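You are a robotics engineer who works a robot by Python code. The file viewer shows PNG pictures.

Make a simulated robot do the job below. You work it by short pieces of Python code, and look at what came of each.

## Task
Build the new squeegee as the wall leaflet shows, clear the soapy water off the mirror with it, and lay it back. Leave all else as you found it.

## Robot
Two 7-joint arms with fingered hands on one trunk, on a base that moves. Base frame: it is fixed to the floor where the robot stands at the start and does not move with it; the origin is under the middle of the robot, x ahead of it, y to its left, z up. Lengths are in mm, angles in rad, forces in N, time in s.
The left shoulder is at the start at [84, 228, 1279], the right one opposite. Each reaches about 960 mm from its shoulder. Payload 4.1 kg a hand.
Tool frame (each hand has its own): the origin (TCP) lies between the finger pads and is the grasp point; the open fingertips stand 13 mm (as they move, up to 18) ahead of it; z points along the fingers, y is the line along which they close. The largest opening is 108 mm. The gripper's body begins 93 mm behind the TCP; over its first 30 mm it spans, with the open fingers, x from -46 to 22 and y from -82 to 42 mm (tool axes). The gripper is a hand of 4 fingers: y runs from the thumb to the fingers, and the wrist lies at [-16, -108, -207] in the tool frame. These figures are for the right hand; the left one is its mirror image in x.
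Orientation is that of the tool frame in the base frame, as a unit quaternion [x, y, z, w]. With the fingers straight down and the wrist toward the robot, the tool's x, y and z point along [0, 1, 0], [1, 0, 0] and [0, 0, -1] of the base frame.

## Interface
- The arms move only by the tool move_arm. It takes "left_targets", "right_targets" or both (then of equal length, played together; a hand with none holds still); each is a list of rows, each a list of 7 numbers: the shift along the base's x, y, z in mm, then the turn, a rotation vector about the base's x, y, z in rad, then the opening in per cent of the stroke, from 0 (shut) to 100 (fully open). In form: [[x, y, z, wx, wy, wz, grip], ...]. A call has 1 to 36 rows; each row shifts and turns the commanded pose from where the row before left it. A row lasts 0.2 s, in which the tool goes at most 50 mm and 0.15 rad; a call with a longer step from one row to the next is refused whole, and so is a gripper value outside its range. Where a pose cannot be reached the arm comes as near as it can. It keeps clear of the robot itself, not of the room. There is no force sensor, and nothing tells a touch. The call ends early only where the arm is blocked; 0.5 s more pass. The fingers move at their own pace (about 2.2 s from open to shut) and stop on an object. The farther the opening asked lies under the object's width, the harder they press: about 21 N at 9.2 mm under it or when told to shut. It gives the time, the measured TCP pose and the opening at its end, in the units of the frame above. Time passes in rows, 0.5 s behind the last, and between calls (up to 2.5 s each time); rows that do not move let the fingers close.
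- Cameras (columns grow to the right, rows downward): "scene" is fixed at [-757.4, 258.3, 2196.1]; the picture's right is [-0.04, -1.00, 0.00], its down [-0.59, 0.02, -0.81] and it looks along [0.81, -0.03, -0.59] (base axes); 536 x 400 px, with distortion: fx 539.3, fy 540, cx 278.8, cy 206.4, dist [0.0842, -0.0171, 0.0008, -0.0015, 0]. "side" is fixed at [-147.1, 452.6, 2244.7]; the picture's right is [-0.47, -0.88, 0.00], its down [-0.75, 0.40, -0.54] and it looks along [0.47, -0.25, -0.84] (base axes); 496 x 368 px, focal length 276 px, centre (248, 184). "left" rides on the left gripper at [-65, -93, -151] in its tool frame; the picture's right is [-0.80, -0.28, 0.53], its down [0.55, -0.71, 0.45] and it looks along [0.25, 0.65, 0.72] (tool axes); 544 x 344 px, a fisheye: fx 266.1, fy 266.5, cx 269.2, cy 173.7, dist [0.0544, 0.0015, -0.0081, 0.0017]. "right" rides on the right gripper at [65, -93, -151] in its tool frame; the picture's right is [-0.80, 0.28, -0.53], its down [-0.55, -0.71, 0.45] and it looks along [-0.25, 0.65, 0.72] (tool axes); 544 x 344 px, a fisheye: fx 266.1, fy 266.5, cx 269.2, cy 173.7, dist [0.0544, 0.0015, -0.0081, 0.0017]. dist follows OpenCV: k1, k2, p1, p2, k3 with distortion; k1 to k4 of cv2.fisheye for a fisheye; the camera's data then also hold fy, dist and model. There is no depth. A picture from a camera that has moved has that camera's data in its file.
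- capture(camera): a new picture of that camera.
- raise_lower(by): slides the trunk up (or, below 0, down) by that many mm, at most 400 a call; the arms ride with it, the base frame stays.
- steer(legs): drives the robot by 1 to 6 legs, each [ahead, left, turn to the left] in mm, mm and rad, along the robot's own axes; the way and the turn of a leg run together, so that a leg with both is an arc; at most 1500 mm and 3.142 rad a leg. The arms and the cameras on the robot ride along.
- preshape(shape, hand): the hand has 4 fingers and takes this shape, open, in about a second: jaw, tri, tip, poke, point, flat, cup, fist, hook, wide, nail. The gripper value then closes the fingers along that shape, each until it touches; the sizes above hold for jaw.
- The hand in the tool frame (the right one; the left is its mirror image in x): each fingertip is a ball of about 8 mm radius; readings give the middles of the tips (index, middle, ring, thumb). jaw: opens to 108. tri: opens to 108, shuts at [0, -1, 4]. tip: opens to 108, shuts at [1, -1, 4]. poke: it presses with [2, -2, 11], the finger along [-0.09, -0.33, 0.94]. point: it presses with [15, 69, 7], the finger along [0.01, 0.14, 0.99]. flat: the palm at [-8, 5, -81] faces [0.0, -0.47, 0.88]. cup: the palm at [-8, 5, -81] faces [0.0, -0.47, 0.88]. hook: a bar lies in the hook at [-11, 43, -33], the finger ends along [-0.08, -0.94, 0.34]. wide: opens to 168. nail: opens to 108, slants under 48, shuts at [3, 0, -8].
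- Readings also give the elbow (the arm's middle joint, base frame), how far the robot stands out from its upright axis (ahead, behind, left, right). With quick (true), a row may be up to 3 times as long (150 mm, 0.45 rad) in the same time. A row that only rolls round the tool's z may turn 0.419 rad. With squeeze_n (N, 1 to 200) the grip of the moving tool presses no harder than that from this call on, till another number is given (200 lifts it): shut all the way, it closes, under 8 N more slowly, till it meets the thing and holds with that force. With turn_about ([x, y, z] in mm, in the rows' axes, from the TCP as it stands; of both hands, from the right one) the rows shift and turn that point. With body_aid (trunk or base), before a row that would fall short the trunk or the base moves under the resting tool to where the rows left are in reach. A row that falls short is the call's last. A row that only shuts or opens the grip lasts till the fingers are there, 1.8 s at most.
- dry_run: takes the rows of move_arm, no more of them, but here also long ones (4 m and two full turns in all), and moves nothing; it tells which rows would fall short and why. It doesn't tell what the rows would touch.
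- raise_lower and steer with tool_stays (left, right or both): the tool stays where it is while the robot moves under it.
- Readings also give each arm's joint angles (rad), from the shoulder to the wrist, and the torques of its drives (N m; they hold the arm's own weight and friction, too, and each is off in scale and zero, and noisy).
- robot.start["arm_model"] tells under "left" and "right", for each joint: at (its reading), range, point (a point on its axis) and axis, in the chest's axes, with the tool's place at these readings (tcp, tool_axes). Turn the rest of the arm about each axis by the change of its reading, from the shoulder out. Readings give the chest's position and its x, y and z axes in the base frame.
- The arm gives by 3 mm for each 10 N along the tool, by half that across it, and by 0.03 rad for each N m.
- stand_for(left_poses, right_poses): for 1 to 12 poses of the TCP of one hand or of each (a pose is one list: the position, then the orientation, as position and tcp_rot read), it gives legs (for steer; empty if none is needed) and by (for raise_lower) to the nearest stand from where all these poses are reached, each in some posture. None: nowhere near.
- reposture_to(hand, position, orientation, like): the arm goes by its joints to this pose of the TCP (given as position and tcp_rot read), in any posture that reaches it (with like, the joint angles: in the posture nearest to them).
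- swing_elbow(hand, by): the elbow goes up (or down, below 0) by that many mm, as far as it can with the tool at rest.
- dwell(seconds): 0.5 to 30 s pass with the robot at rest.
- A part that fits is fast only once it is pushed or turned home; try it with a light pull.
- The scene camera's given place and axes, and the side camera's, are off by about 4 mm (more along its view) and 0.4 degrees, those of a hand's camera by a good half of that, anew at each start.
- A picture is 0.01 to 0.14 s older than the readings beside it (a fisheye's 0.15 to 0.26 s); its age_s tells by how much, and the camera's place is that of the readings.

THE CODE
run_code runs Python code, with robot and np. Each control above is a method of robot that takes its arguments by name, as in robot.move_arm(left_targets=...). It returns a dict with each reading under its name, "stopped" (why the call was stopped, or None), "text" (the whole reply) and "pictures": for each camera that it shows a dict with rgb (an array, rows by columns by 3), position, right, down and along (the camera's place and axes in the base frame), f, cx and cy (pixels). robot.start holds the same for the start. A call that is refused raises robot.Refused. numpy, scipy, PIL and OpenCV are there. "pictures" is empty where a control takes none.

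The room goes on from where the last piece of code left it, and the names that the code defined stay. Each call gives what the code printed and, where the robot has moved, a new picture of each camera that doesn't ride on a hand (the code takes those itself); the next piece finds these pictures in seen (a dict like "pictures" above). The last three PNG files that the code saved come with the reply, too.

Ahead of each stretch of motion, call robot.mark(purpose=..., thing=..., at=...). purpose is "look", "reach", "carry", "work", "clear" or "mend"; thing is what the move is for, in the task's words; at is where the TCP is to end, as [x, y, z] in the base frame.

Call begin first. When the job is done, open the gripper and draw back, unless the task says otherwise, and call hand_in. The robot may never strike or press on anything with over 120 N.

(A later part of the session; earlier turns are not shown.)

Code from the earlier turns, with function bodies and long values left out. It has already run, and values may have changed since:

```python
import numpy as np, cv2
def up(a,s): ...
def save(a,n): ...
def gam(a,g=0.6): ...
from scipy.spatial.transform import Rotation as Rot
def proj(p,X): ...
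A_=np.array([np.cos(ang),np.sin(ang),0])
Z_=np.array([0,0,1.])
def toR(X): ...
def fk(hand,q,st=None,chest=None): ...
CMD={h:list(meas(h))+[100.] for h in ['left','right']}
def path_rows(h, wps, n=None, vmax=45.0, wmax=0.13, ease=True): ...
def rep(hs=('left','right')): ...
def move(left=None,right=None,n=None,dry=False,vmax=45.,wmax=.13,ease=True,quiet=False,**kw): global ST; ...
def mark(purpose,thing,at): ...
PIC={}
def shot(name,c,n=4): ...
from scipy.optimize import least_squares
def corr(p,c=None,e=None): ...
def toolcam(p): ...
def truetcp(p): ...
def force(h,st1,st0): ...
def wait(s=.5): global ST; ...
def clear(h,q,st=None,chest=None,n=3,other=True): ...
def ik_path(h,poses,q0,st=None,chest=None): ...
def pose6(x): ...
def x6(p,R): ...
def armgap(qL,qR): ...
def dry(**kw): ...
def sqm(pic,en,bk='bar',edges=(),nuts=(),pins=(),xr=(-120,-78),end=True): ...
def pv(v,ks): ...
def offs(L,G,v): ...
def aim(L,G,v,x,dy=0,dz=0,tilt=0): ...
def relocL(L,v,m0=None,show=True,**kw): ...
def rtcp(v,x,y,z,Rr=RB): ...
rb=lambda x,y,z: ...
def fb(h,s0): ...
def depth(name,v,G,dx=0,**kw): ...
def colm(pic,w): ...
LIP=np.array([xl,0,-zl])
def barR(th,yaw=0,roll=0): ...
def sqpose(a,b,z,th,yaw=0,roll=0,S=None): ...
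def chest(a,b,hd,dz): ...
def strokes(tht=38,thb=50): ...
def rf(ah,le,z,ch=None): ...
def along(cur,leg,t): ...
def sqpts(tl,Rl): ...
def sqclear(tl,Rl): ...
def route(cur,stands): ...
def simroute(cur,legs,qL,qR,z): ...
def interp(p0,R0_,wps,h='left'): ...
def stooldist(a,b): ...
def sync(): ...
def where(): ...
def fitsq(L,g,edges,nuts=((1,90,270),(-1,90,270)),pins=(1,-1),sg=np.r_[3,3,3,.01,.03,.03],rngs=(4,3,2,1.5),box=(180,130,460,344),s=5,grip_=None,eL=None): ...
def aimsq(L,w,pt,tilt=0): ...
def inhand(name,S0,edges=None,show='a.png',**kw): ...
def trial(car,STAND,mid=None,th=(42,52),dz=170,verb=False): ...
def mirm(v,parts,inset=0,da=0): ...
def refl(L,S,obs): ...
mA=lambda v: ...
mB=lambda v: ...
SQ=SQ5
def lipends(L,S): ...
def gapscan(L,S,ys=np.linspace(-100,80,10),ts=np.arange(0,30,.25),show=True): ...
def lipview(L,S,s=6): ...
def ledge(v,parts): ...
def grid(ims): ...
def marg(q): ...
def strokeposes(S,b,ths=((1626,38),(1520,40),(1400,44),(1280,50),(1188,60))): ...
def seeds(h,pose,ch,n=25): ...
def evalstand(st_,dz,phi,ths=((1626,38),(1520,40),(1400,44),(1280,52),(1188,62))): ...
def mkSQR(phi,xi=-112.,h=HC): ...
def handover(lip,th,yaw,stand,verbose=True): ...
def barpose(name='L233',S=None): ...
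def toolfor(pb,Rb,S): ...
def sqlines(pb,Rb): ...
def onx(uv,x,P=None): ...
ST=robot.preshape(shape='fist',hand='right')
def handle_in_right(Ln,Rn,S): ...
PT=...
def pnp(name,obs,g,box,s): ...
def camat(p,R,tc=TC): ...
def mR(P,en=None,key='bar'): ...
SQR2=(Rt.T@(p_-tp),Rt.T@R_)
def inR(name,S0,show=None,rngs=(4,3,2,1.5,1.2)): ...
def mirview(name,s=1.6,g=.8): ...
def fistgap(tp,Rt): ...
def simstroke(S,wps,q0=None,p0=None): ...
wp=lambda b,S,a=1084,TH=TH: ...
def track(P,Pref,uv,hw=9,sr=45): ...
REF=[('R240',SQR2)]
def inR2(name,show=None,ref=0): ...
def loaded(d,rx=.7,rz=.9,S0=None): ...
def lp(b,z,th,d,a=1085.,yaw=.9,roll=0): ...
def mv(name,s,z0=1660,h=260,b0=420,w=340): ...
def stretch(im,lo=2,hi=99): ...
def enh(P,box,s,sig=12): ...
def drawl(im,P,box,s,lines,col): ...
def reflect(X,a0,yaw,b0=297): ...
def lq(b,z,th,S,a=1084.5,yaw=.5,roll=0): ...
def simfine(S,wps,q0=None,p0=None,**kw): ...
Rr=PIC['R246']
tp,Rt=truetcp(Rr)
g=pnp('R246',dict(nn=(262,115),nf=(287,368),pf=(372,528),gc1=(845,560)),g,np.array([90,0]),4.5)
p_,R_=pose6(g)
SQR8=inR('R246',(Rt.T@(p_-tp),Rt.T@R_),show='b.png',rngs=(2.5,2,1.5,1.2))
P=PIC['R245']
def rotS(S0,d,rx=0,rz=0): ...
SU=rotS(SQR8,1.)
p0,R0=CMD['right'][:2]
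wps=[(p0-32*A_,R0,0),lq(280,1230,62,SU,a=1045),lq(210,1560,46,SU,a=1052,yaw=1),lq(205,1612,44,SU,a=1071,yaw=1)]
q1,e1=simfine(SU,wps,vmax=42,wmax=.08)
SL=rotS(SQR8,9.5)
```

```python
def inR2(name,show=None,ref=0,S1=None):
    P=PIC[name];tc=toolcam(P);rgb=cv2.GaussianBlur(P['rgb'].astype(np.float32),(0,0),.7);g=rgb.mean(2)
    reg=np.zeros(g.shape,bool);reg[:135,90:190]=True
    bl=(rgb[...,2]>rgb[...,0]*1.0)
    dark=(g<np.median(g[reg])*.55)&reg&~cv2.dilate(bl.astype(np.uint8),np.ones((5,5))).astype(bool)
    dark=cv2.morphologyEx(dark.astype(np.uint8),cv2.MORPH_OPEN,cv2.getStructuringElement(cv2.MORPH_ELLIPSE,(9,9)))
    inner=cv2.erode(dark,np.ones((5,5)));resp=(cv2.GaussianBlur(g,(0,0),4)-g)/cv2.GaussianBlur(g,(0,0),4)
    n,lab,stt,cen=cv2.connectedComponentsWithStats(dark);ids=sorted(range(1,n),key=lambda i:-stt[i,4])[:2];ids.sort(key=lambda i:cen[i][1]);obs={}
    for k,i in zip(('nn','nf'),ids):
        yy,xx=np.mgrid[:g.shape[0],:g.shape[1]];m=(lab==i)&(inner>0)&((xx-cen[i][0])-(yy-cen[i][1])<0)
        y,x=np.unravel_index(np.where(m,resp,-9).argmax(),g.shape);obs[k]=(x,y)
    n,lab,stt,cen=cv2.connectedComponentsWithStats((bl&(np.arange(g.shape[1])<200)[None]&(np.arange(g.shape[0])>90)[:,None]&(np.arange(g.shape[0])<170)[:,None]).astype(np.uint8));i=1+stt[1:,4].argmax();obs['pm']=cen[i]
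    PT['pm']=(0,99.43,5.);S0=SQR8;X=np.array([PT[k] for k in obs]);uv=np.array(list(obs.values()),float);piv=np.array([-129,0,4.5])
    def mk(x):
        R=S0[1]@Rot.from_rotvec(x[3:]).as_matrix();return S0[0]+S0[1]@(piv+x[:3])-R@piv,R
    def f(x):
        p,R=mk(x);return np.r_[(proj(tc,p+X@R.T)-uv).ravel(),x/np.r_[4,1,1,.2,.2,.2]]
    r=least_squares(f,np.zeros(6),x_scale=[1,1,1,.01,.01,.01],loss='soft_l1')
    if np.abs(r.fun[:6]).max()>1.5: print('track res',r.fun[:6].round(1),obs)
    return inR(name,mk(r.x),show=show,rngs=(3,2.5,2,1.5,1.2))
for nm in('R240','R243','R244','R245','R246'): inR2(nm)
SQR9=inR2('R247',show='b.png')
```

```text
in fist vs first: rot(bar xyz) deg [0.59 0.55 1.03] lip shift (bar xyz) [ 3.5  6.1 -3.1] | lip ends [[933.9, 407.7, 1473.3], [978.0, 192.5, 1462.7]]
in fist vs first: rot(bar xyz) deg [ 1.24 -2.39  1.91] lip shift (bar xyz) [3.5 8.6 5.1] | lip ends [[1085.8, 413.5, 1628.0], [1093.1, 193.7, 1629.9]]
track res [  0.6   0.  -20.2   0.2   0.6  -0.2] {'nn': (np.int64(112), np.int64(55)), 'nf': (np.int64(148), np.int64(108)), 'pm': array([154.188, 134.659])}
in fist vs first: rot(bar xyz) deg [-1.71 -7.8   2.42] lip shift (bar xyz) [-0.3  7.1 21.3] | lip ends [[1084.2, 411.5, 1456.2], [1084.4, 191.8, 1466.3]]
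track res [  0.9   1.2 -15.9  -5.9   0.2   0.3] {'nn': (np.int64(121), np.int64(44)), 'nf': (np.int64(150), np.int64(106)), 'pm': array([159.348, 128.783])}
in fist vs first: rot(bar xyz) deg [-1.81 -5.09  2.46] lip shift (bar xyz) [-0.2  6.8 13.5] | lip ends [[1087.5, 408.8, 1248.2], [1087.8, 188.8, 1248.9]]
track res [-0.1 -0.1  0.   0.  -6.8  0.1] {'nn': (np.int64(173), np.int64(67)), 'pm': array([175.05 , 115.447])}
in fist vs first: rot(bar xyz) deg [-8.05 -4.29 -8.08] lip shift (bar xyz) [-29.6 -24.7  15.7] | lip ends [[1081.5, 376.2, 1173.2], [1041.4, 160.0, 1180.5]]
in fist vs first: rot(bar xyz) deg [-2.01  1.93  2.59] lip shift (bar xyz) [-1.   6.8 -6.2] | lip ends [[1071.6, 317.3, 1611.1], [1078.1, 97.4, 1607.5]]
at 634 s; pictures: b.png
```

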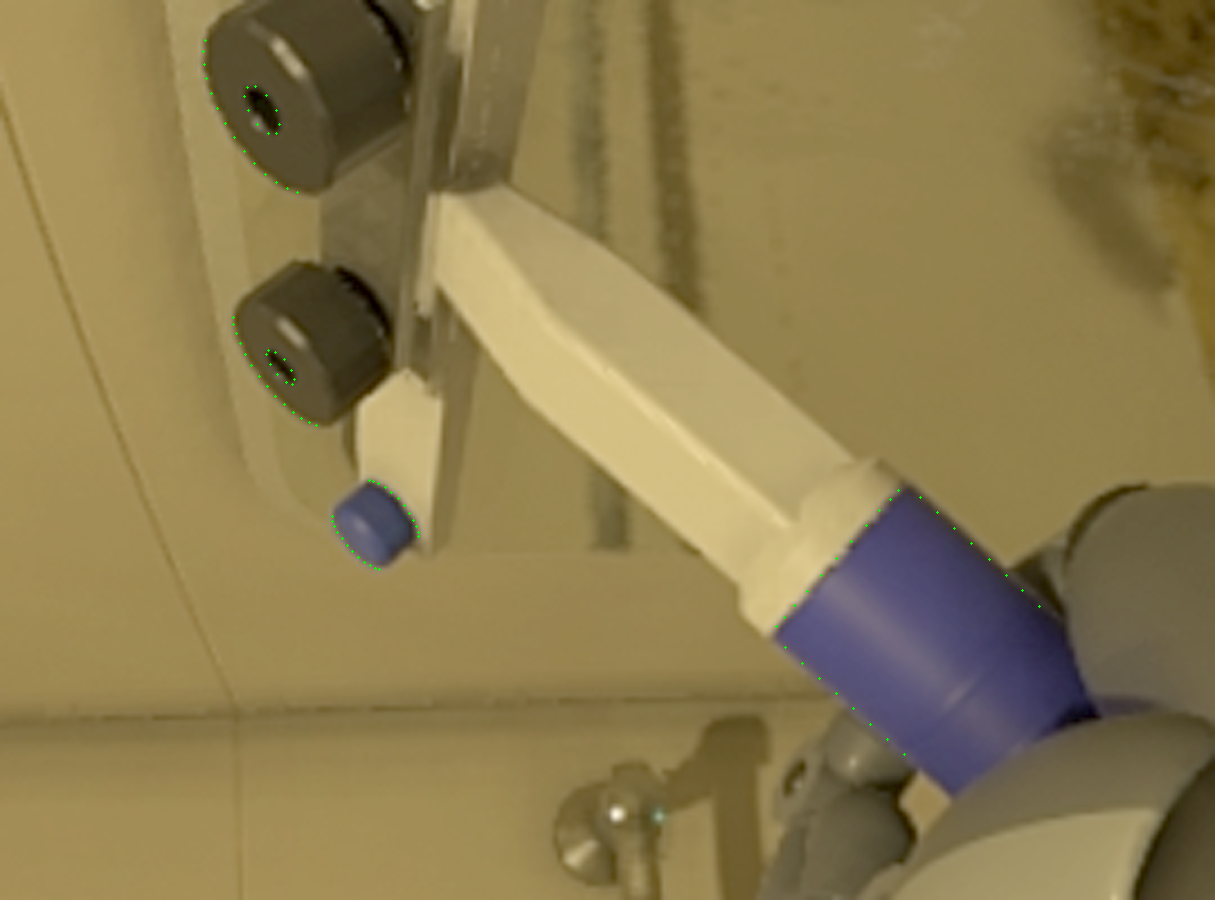

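```python
stF=dict(ST)
SL=rotS(SQR9,11.)
wps=[lq(205,1622,42,rotS(SQR9,1),yaw=1,a=1084),lq(205,1626,40,SL,yaw=1,a=1085)]
for w_ in wps: print(toR(w_[0]))
mark('work','mirror: set the blade on at the top right',wps[-1][0])
r=move(right=wps,vmax=10,wmax=.04)
wait(.5);shot('R248','right');shot('L248','left');SQR10=inR2('R248',show='b.png');print(force('right',ST,stF).round(1));rep(['right'])
save(stretch(mv('L248',4,z0=1680,h=200).astype(float)),'a.png')
```

```text
[ 959.402  263.395 1549.325]
[ 968.731  263.54  1551.42 ]
rows 7 clock 635.9
right pos [ 967.187  263.444 1551.1  ] err [-1.544 -0.096 -0.32 ] rot err mrad [ 5.495 -2.571 -8.4  ] gap 0.0 elbow [ 828.308 -290.258 1531.8  ] q [1.576, 1.306, -1.539, 1.48, -0.654, 0.03, -1.511]
   tips [[9.1, 14.7, -13.3], [-10.4, -8.1, -62.5], [-27.0, -10.0, -67.9], [7.9, 19.3, -26.5]] tq [22.27, 8.25, 11.33, -4.17, 1.18, -1.3, 0.09]
track res [  0.9   1.2 -16.5  -6.1   0.2   0.3] {'nn': (np.int64(116), np.int64(53)), 'nf': (np.int64(148), np.int64(114)), 'pm': array([158.099, 135.116])}
in fist vs first: rot(bar xyz) deg [-1.59 -6.77  3.32] lip shift (bar xyz) [-1.   9.4 18.3] | lip ends [[1085.7, 316.5, 1624.0], [1089.5, 96.5, 1623.5]]
[-3.7 -0.2 -0.6]
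right pos [ 967.079  263.183 1551.4  ] err [-1.652 -0.357 -0.02 ] rot err mrad [ 5.737 -0.985 -9.521] gap 0.0 elbow [ 831.001 -292.068 1532.3  ] q [1.58, 1.307, -1.543, 1.482, -0.656, 0.024, -1.51]
   tips [[9.1, 14.7, -13.3], [-9.3, -8.3, -62.7], [-27.0, -10.0, -67.9], [7.9, 19.3, -26.5]] tq [22.48, 8.27, 10.37, -4.28, 1.2, -1.69, 0.17]
at 637 s; pictures: scene, side, b.png, a.png
```

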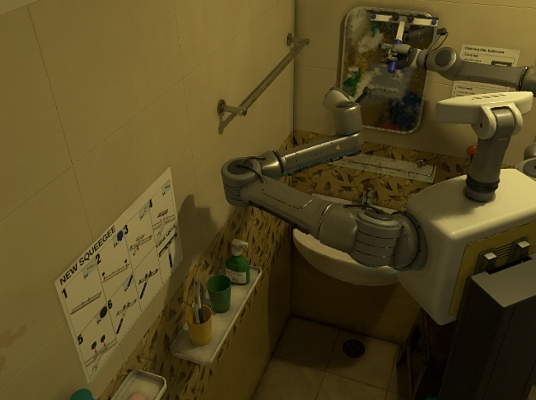

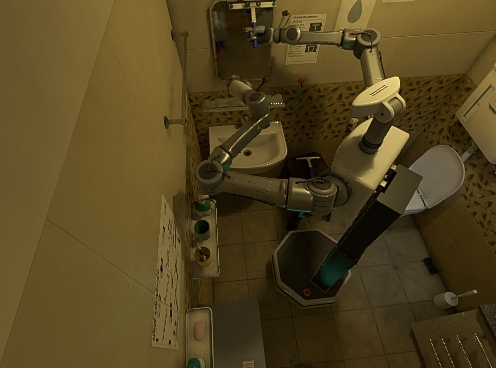

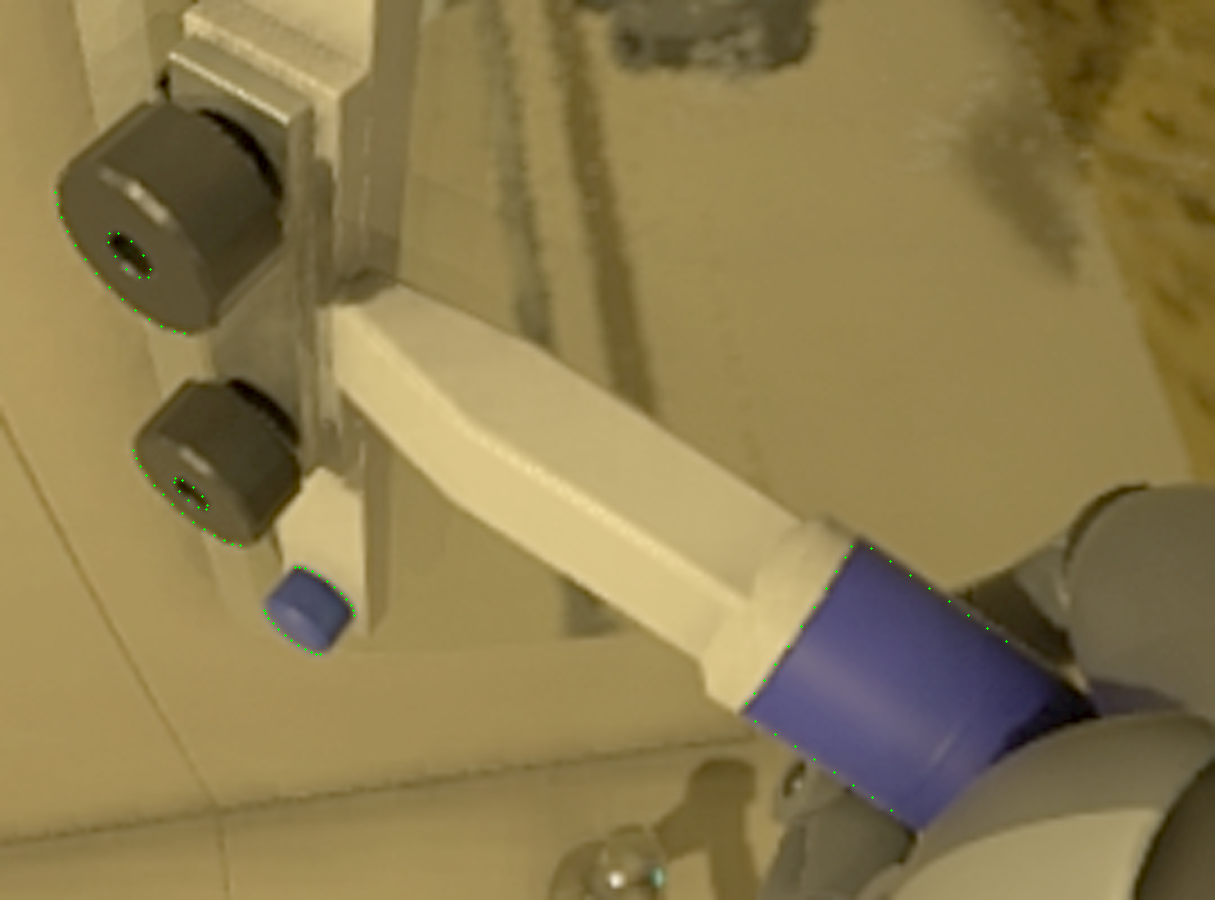

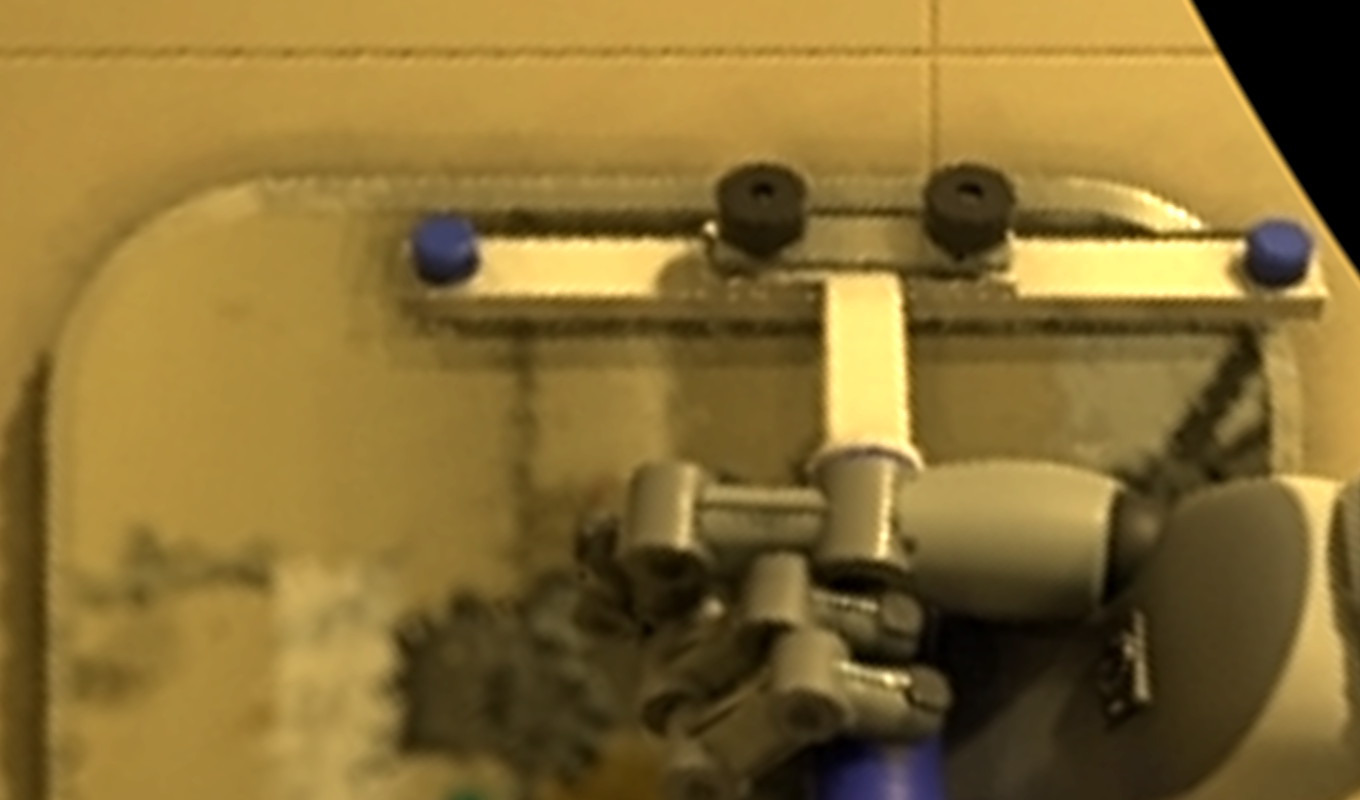

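```python
SL=rotS(SQR10,1.0)
wps=[lq(205,1626,40,SL,yaw=1.2,a=1086.2),lq(205,1420,41,SL,yaw=1.2,a=1086.2),lq(205,1320,45,SL,yaw=1.2,a=1087.2),lq(205,1255,52,SL,yaw=1.2,a=1087.7),lq(205,1222,56,SL,yaw=1.2,a=1088),lq(205,1202,60.5,SL,yaw=1.2,a=1088.2)]
print(toR(CMD['right'][0]),toR(wps[0][0]))
q2,e2=simfine(SL,wps,vmax=15,wmax=.035);print(len(path_rows('right',wps,vmax=15,wmax=.035)[0]))
```

```text
[ 968.731  263.54  1551.42 ] [ 971.113  262.88  1550.74 ]
0 [1088.  206. 1625.] [ 1.52  1.29 -1.47  1.44 -0.66  0.06 -1.55] 0.000 [(63, 'palm', 'mirror'), (76, 'wrist', 'fwall')] (52, 'mirror') 284
3 [1088.  205. 1588.] [ 1.4   1.28 -1.39  1.47 -0.68  0.02 -1.59] 0.001 [(63, 'palm', 'mirror'), (78, 'wrist', 'fwall')] (51, 'mirror') 282
6 [1088.  205. 1543.] [ 1.26  1.24 -1.28  1.47 -0.72 -0.01 -1.64] 0.000 [(63, 'palm', 'mirror'), (81, 'palm', 'fwall')] (52, 'mirror') 284
9 [1088.  205. 1498.] [ 1.12  1.19 -1.17  1.47 -0.76 -0.02 -1.69] 0.000 [(63, 'palm', 'mirror'), (81, 'palm', 'fwall')] (52, 'mirror') 291
12 [1088.  205. 1453.] [ 0.98  1.12 -1.05  1.44 -0.81 -0.01 -1.76] 0.000 [(64, 'palm', 'mirror'), (82, 'palm', 'fwall')] (52, 'mirror') 304
15 [1088.  205. 1407.] [ 0.85  1.04 -0.92  1.41 -0.85  0.01 -1.83] 0.000 [(65, 'palm', 'mirror'), (83, 'palm', 'fwall')] (54, 'mirror') 321
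18 [1088.  205. 1359.] [ 0.74  0.95 -0.82  1.37 -0.88  0.05 -1.9 ] 0.000 [(68, 'palm', 'mirror'), (82, 'wrist', 'glass')] (56, 'mirror') 340
21 [1089.  205. 1309.] [ 0.66  0.86 -0.73  1.32 -0.88  0.09 -1.97] 0.001 [(44, 'wrist', 'glass'), (51, 'fore2', 'glass')] (61, 'mirror') 362
24 [1089.  205. 1254.] [ 0.6   0.79 -0.69  1.28 -0.86  0.12 -1.98] 0.001 [(25, 'wrist', 'glass'), (30, 'fore2', 'glass')] (42, 'glass') 382
27 [1090.  205. 1213.] [ 0.58  0.76 -0.7   1.26 -0.82  0.14 -1.95] 0.000 [(18, 'palm', 'glass'), (24, 'wrist', 'glass')] (21, 'glass') 396
28 [1090.  205. 1206.] [ 0.58  0.77 -0.71  1.26 -0.81  0.15 -1.93] 0.000 [(16, 'palm', 'glass'), (25, 'wrist', 'glass')] (19, 'glass') 397
29 [1090.  205. 1202.] [ 0.58  0.77 -0.72  1.26 -0.8   0.15 -1.92] 0.000 [(16, 'palm', 'glass'), (26, 'wrist', 'glass')] (18, 'glass') 397
30
at 637 s; pictures: none, as the robot has not moved
```

```python
mark('work','mirror: right stroke with the squeegee',wps[-1][0])
r=move(right=wps,vmax=15,wmax=.035)
wait(.5);shot('R249','right');shot('L249','left',8);shot('SC6','scene',8);shot('SD6','side',8);SQR11=inR2('R249',show='b.png');print(clear('right',ST['right_joint angles']))
save(stretch(mv('L249',3.4,z0=1660,h=520).astype(float)),'a.png')
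```

```text
rows 30 clock 643.2
right pos [ 951.55   261.758 1173.   ] err [-2.512 -0.723  1.116] rot err mrad [ 0.306 -3.773 -4.283] gap 0.0 elbow [ 770.325 -275.543 1200.4  ] q [0.579, 0.778, -0.714, 1.281, -0.883, 0.129, -1.84]
   tips [[9.1, 14.7, -13.3], [-11.0, -7.9, -62.7], [-27.2, -11.2, -67.2], [8.7, 20.3, -26.2]] tq [20.29, 12.89, 9.78, 3.49, 0.78, -1.0, 0.13]
track res [  0.6   0.1 -19.3  -0.    0.5  -0.1] {'nn': (np.int64(117), np.int64(59)), 'nf': (np.int64(154), np.int64(109)), 'pm': array([162.389, 133.274])}
in fist vs first: rot(bar xyz) deg [-3.85 -6.85  3.84] lip shift (bar xyz) [-1.4 11.1 17.8] | lip ends [[1086.1, 317.6, 1197.0], [1088.0, 97.8, 1206.1]]
[(23, 'palm', 'glass'), (28, 'wrist', 'glass'), (33, 'fore2', 'glass')]
at 644 s; pictures: scene, side, b.png, a.png
```

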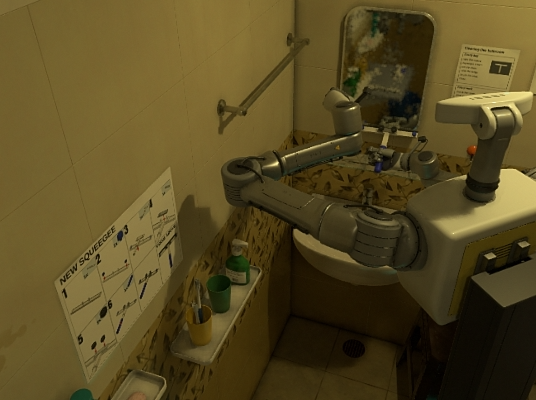

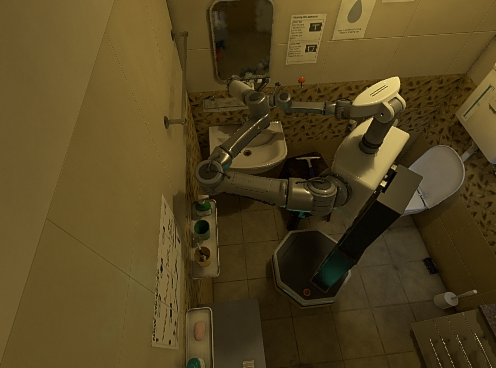

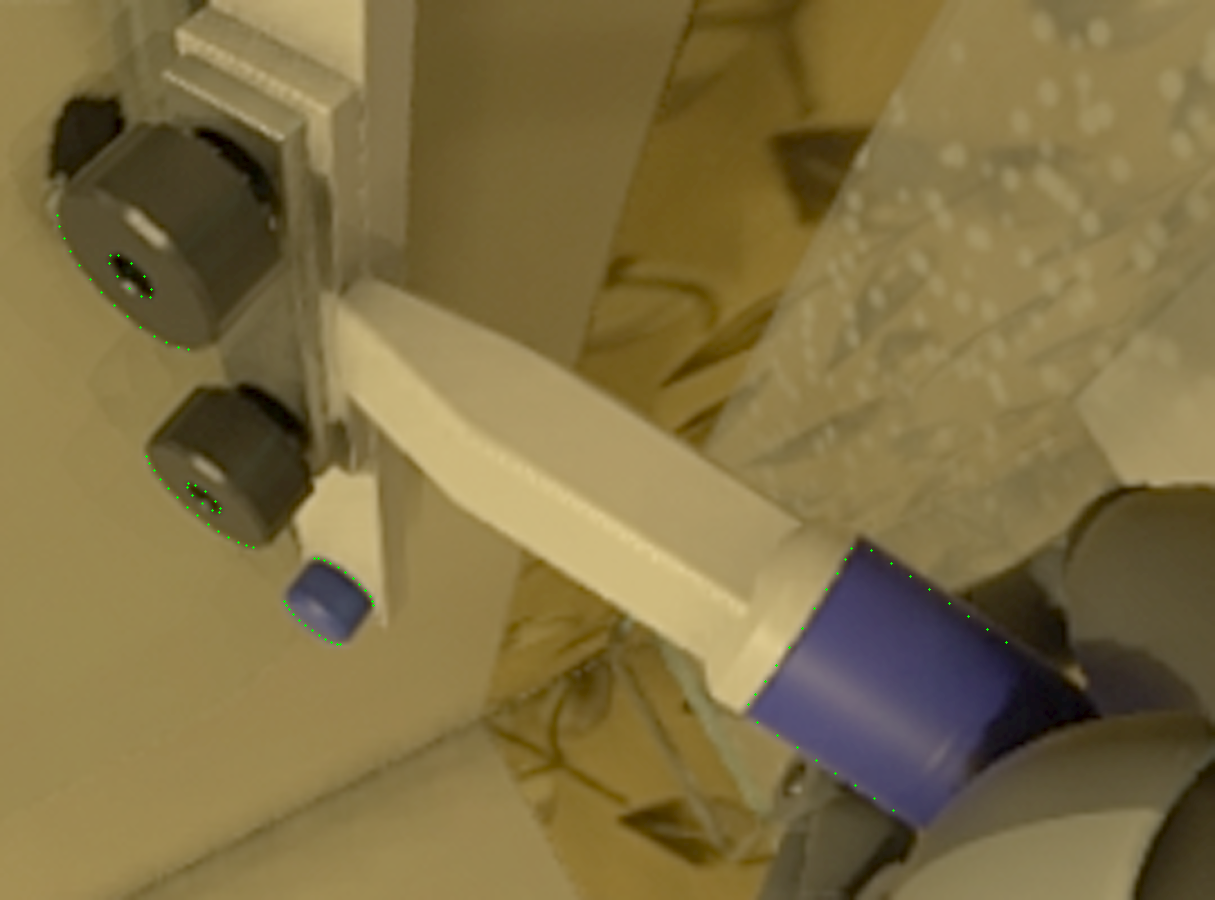

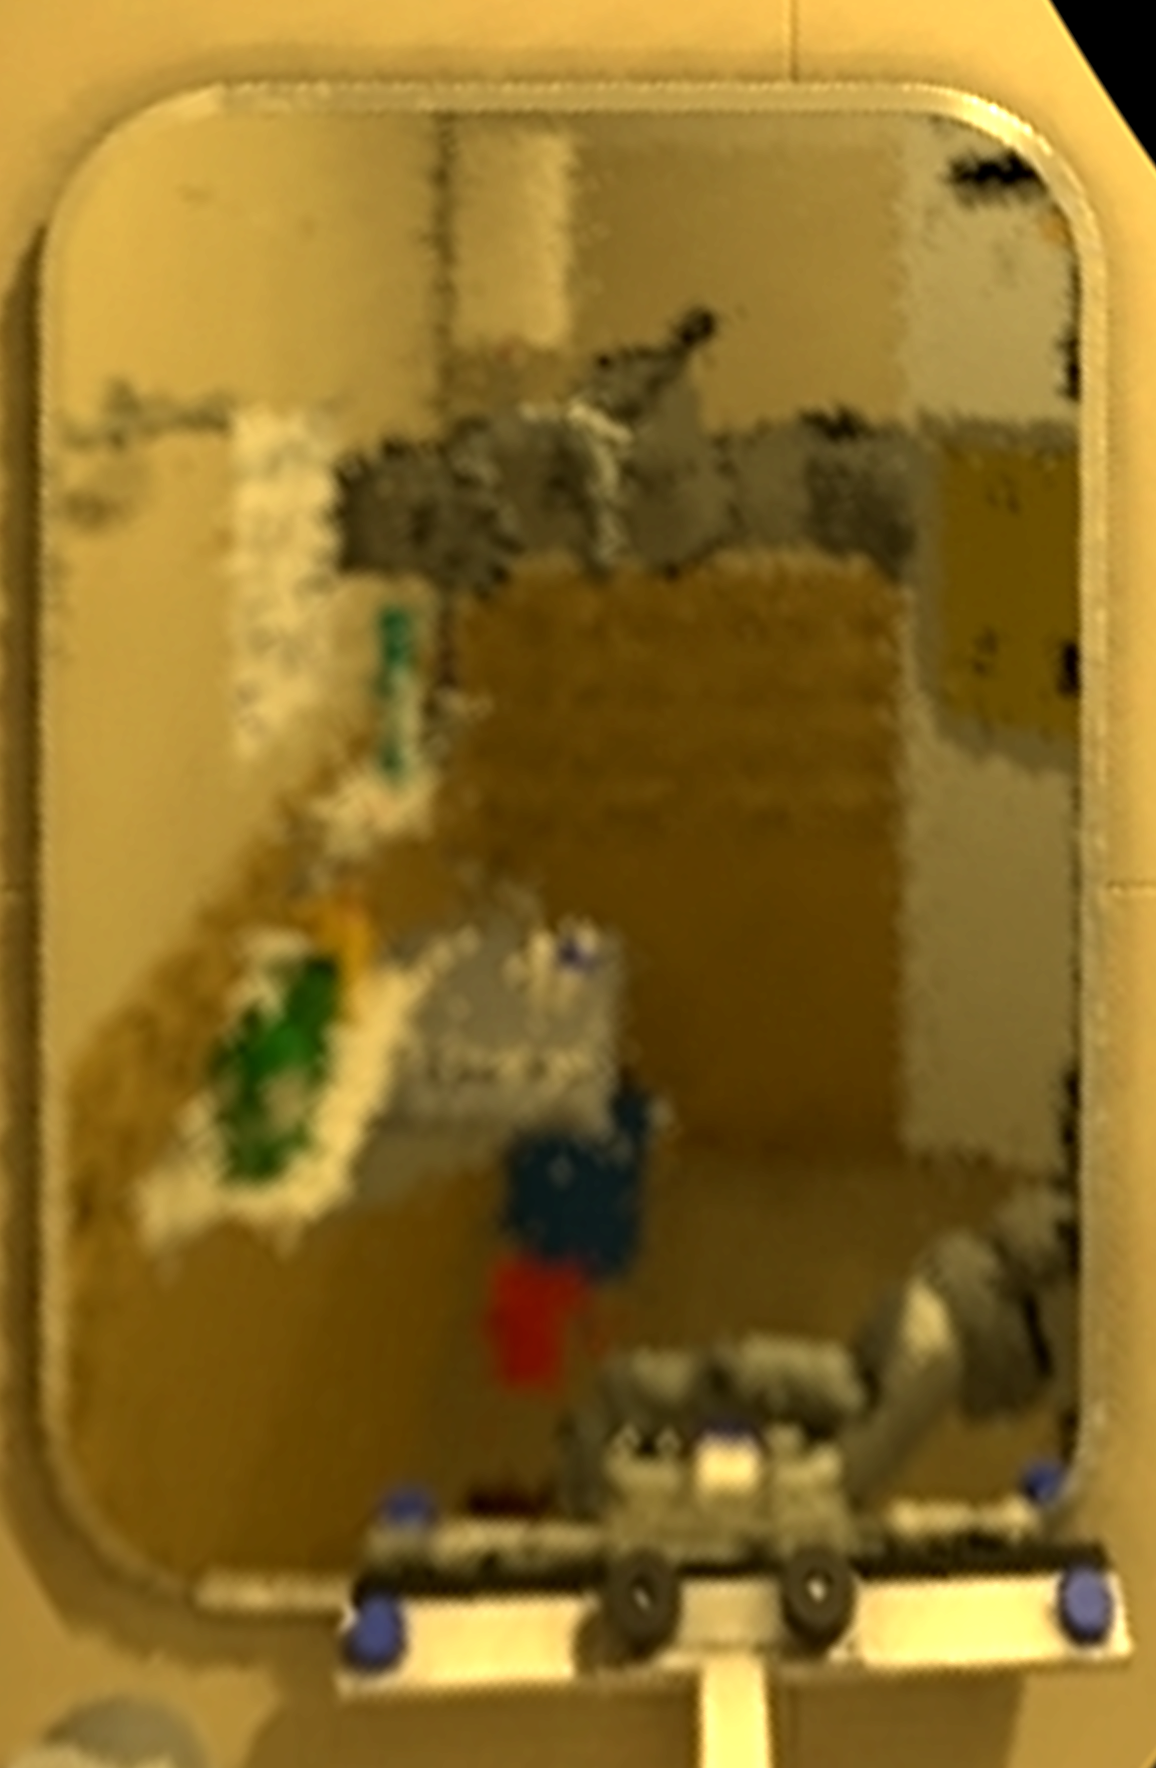

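```python
SL=rotS(SQR11,.3)
w1=lq(205,1194,61.5,SL,yaw=1.0,a=1086.2,roll=.6)
print(toR(CMD['right'][0]),toR(w1[0]),np.degrees(Rot.from_matrix(w1[1]@CMD['right'][1].T).as_rotvec()))
print([toR(w1[0]+w1[1]@(SL[0]+SL[1]@(LIP+[0,y,0]))).round(1) for y in(110,-110)])
q2,e2=simfine(SL,[w1],vmax=6,wmax=.03)
```

```text
[ 954.062  262.481 1171.884] [ 950.942  261.355 1169.791] [ 2.787 -0.737  0.286]
[array([1085.7,  315. , 1195.2]), array([1089.6,   95. , 1192.8])]
0 [1089.  206. 1197.] [ 0.55  0.72 -0.63  1.24 -0.87  0.19 -1.91] 0.000 [(14, 'palm', 'glass'), (26, 'wrist', 'glass')] (16, 'glass') 397
1 [1088.  205. 1194.] [ 0.53  0.68 -0.58  1.23 -0.87  0.21 -1.96] 0.000 [(13, 'palm', 'glass'), (31, 'wrist', 'glass')] (14, 'glass') 397
at 644 s; pictures: none, as the robot has not moved
```

```python
SU=rotS(SQR11,-8.5);SQN=(np.array([-33.5,0,9.5]),np.diag([-1.,1,-1]))
print('SQ5',SQ[0],SQ[1])
cL=corr(PIC['L249'])['position'];print('left cam',toR(cL).round())
def shadow(pts):
    o=toR(cL);P_=np.array([toR(p) for p in pts]);k=(1084-o[0])/(P_[:,0]-o[0]);return (o+k[:,None]*(P_-o))[:,1:].round().astype(int).tolist()
def cand(lip,th,yaw):
    pr,Rr_=sqpose(*lip,th,yaw,0,SU);wps=[(w1[0]-25*A_+8*Z_,w1[1],0),lq(195,1270,58,SU,a=1010),(pr,Rr_,0)]
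    ps=interp(w1[0],w1[1],wps,'right');o=ik_path('right',ps,q2);qr=o[-1][0];qL=np.array(ST['left_joint angles'])
    pb=pr+Rr_@SU[0];Rb=Rr_@SU[1];Rl=Rb@np.diag([-1.,1,-1]);pl=pb+Rb@[-33.5,0,9.5]
    ps=interp(*CMD['left'][:2],[(pl-Rl[:,2]*70,Rl,30),(pl,Rl,30)]);ol=ik_path('left',ps,qL);ql=ol[-1][0]
    print(lip,th,yaw,'R',qr.round(2),'%.3f'%max(e for _,e in o),'gap on way',min(armgap(qL,x)[0] for x,_ in o),'elbowR',toR(fk('right',qr)[2][3]).round())
    print('   L',ql.round(2),'%.3f'%max(e for _,e in ol),armgap(ql,qr),min(clear('left',x,n=1)[0] for x,_ in ol),'shadow',shadow([pb+Rb@[22,110,0],pr,pb+Rb@[-180,0,0]]))
for c in[((880,20,1450),40,10),((900,30,1450),40,0),((900,30,1400),45,10),((860,40,1400),45,20)]: cand(*c)
```

```text
SQ5 [-34.555   4.145  10.435] [[-0.997  0.053 -0.051]
 [ 0.052  0.998  0.021]
 [ 0.052  0.018 -0.998]]
left cam [ 593.  216. 1559.]
(880, 20, 1450) 40 10 R [ 0.06  1.49 -0.32  2.22 -1.35 -0.13 -1.47] 0.001 gap on way (306, 'palm', 'palm') elbowR [ 746. -507. 1380.]
   L [ 1.86 -0.12 -1.22  1.51  0.76 -2.01  3.  ] 0.149 [(42, 'flange', 'cam'), (53, 'palm', 'cam')] (73, 'elbow', 'rail') shadow [[51, 1363], [-285, 981], [-483, 732]]
(900, 30, 1450) 40 0 R [ 0.62  1.59 -1.06  2.29 -0.89 -0.56 -1.87] 0.000 gap on way (299, 'flange', 'palm') elbowR [ 784. -457. 1435.]
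   L [ 1.8  -0.03 -1.23  1.57  0.68 -1.87  2.88] 0.002 [(46, 'flange', 'cam'), (56, 'palm', 'cam')] (74, 'elbow', 'rail') shadow [[93, 1389], [-123, 1069], [-315, 818]]
(900, 30, 1400) 45 10 R [ 0.03  1.29 -0.3   2.16 -1.23  0.   -1.67] 0.001 gap on way (318, 'palm', 'palm') elbowR [ 733. -499. 1305.]
   L [ 1.84 -0.14 -1.28  1.42  0.82 -1.96  2.99] 0.066 [(46, 'flange', 'cam'), (56, 'palm', 'cam')] (72, 'elbow', 'rail') shadow [[80, 1291], [-218, 916], [-427, 656]]
(860, 40, 1400) 45 20 R [-0.06  1.13 -0.16  2.19 -1.05  0.27 -1.95] 0.001 gap on way (309, 'wrist', 'palm') elbowR [ 701. -502. 1249.]
   L [ 1.83 -0.17 -1.24  1.46  0.86 -2.01  3.  ] 0.200 [(30, 'flange', 'cam'), (39, 'palm', 'cam')] (73, 'elbow', 'rail') shadow [[54, 1222], [-425, 691], [-651, 421]]
at 644 s; pictures: none, as the robot has not moved
```

```python
for c in[((930,80,1430),42,-15),((920,100,1400),45,-20),((900,110,1380),50,-20),((900,110,1420),45,-28)]: cand(*c)
```

```text
(930, 80, 1430) 42 -15 R [ 0.96  1.31 -1.38  2.22 -0.52 -0.98 -2.18] 0.001 gap on way (261, 'flange', 'flange') elbowR [ 828. -350. 1398.]
   L [ 1.68  0.14 -1.23  1.59  0.62 -1.54  2.6 ] 0.001 [(42, 'wrist', 'wrist'), (46, 'flange', 'cam')] (74, 'elbow', 'rail') shadow [[177, 1389], [116, 1135], [-26, 890]]
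(920, 100, 1400) 45 -20 R [ 0.99  1.16 -1.41  2.18 -0.46 -1.16 -2.2 ] 0.000 gap on way (229, 'wrist', 'wrist') elbowR [ 834. -300. 1367.]
   L [ 1.62  0.22 -1.26  1.65  0.63 -1.45  2.51] 0.001 [(38, 'wrist', 'wrist'), (44, 'fore2', 'wrist')] (77, 'elbow', 'rail') shadow [[201, 1349], [179, 1075], [46, 784]]
(900, 110, 1380) 50 -20 R [ 1.02  1.09 -1.46  2.2  -0.43 -1.24 -2.14] 0.001 gap on way (206, 'wrist', 'wrist') elbowR [ 835. -274. 1360.]
   L [ 1.63  0.26 -1.27  1.71  0.7  -1.5   2.48] 0.001 [(37, 'wrist', 'wrist'), (43, 'fore2', 'wrist')] (75, 'elbow', 'rail') shadow [[215, 1308], [203, 994], [56, 612]]
(900, 110, 1420) 45 -28 R [ 1.08  1.03 -1.43  2.18 -0.33 -1.41 -2.27] 0.000 gap on way (174, 'wrist', 'wrist') elbowR [ 836. -244. 1365.]
   L [ 1.62  0.34 -1.24  1.74  0.69 -1.33  2.4 ] 0.001 [(36, 'wrist', 'wrist'), (41, 'fore2', 'wrist')] (75, 'upper', 'rail') shadow [[207, 1373], [230, 1108], [115, 789]]
at 644 s; pictures: none, as the robot has not moved
```

```python
mark('work','mirror: last strip of the right stroke',w1[0])
r=move(right=[w1],vmax=6,wmax=.03,quiet=True)
wait(.5);shot('R250','right',2);shot('L250','left',2);inR2('R250')
pr,Rr_=sqpose(930,80,1430,42,-15,0,SU);wps=[(w1[0]-28*A_+6*Z_,w1[1],0),lq(190,1270,58,SU,a=1010),(pr,Rr_,0)]
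print(dry(right=wps))
mark('carry','squeegee: off the mirror, back to the left hand',pr)
r=move(right=wps,vmax=36,wmax=.08)
wait(.5);shot('R251','right');shot('L251','left',12);shot('SC7','scene',12);shot('SD7','side',12);SQR12=inR2('R251')
save(stretch(mv('L251',3.4,z0=1660,h=500).astype(float)),'a.png')
save(np.hstack([stretch(mv(n,2.7,z0=1660,h=500).astype(float)) for n in('SC0','SC7')]),'b.png')
save(stretch(mv('L250',3.4,z0=1300,h=200).astype(float)),'c.png')
```

```text
track res [  0.7   0.6 -19.8  -0.8   0.4   0.2] {'nn': (np.int64(124), np.int64(50)), 'nf': (np.int64(159), np.int64(103)), 'pm': array([165.772, 128.938])}
in fist vs first: rot(bar xyz) deg [-3.91 -4.89  3.69] lip shift (bar xyz) [-1.2 10.5 12. ] | lip ends [[1087.2, 315.1, 1190.9], [1089.7, 95.2, 1188.2]]
every row is in reach
rows 10 clock 647.8
right pos [ 822.634  167.521 1359.7  ] err [-1.742 -1.319  0.375] rot err mrad [2.457 4.113 2.478] gap 0.0 elbow [ 824.251 -355.204 1377.5  ] q [0.871, 1.281, -1.258, 2.244, -0.487, -0.979, -2.265]
   tips [[9.1, 14.7, -13.3], [-9.9, -7.4, -62.5], [-27.7, -11.0, -67.6], [8.7, 20.3, -26.2]] tq [16.3, 10.79, 9.71, 2.77, -1.31, -0.47, -0.19]
in fist vs first: rot(bar xyz) deg [-2.2   1.11  4.12] lip shift (bar xyz) [-1.6 11.1 -5.1] | lip ends [[956.2, 189.0, 1432.8], [907.0, -25.4, 1428.7]]
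at 648 s; pictures: scene, side, a.png, b.png, c.png
```

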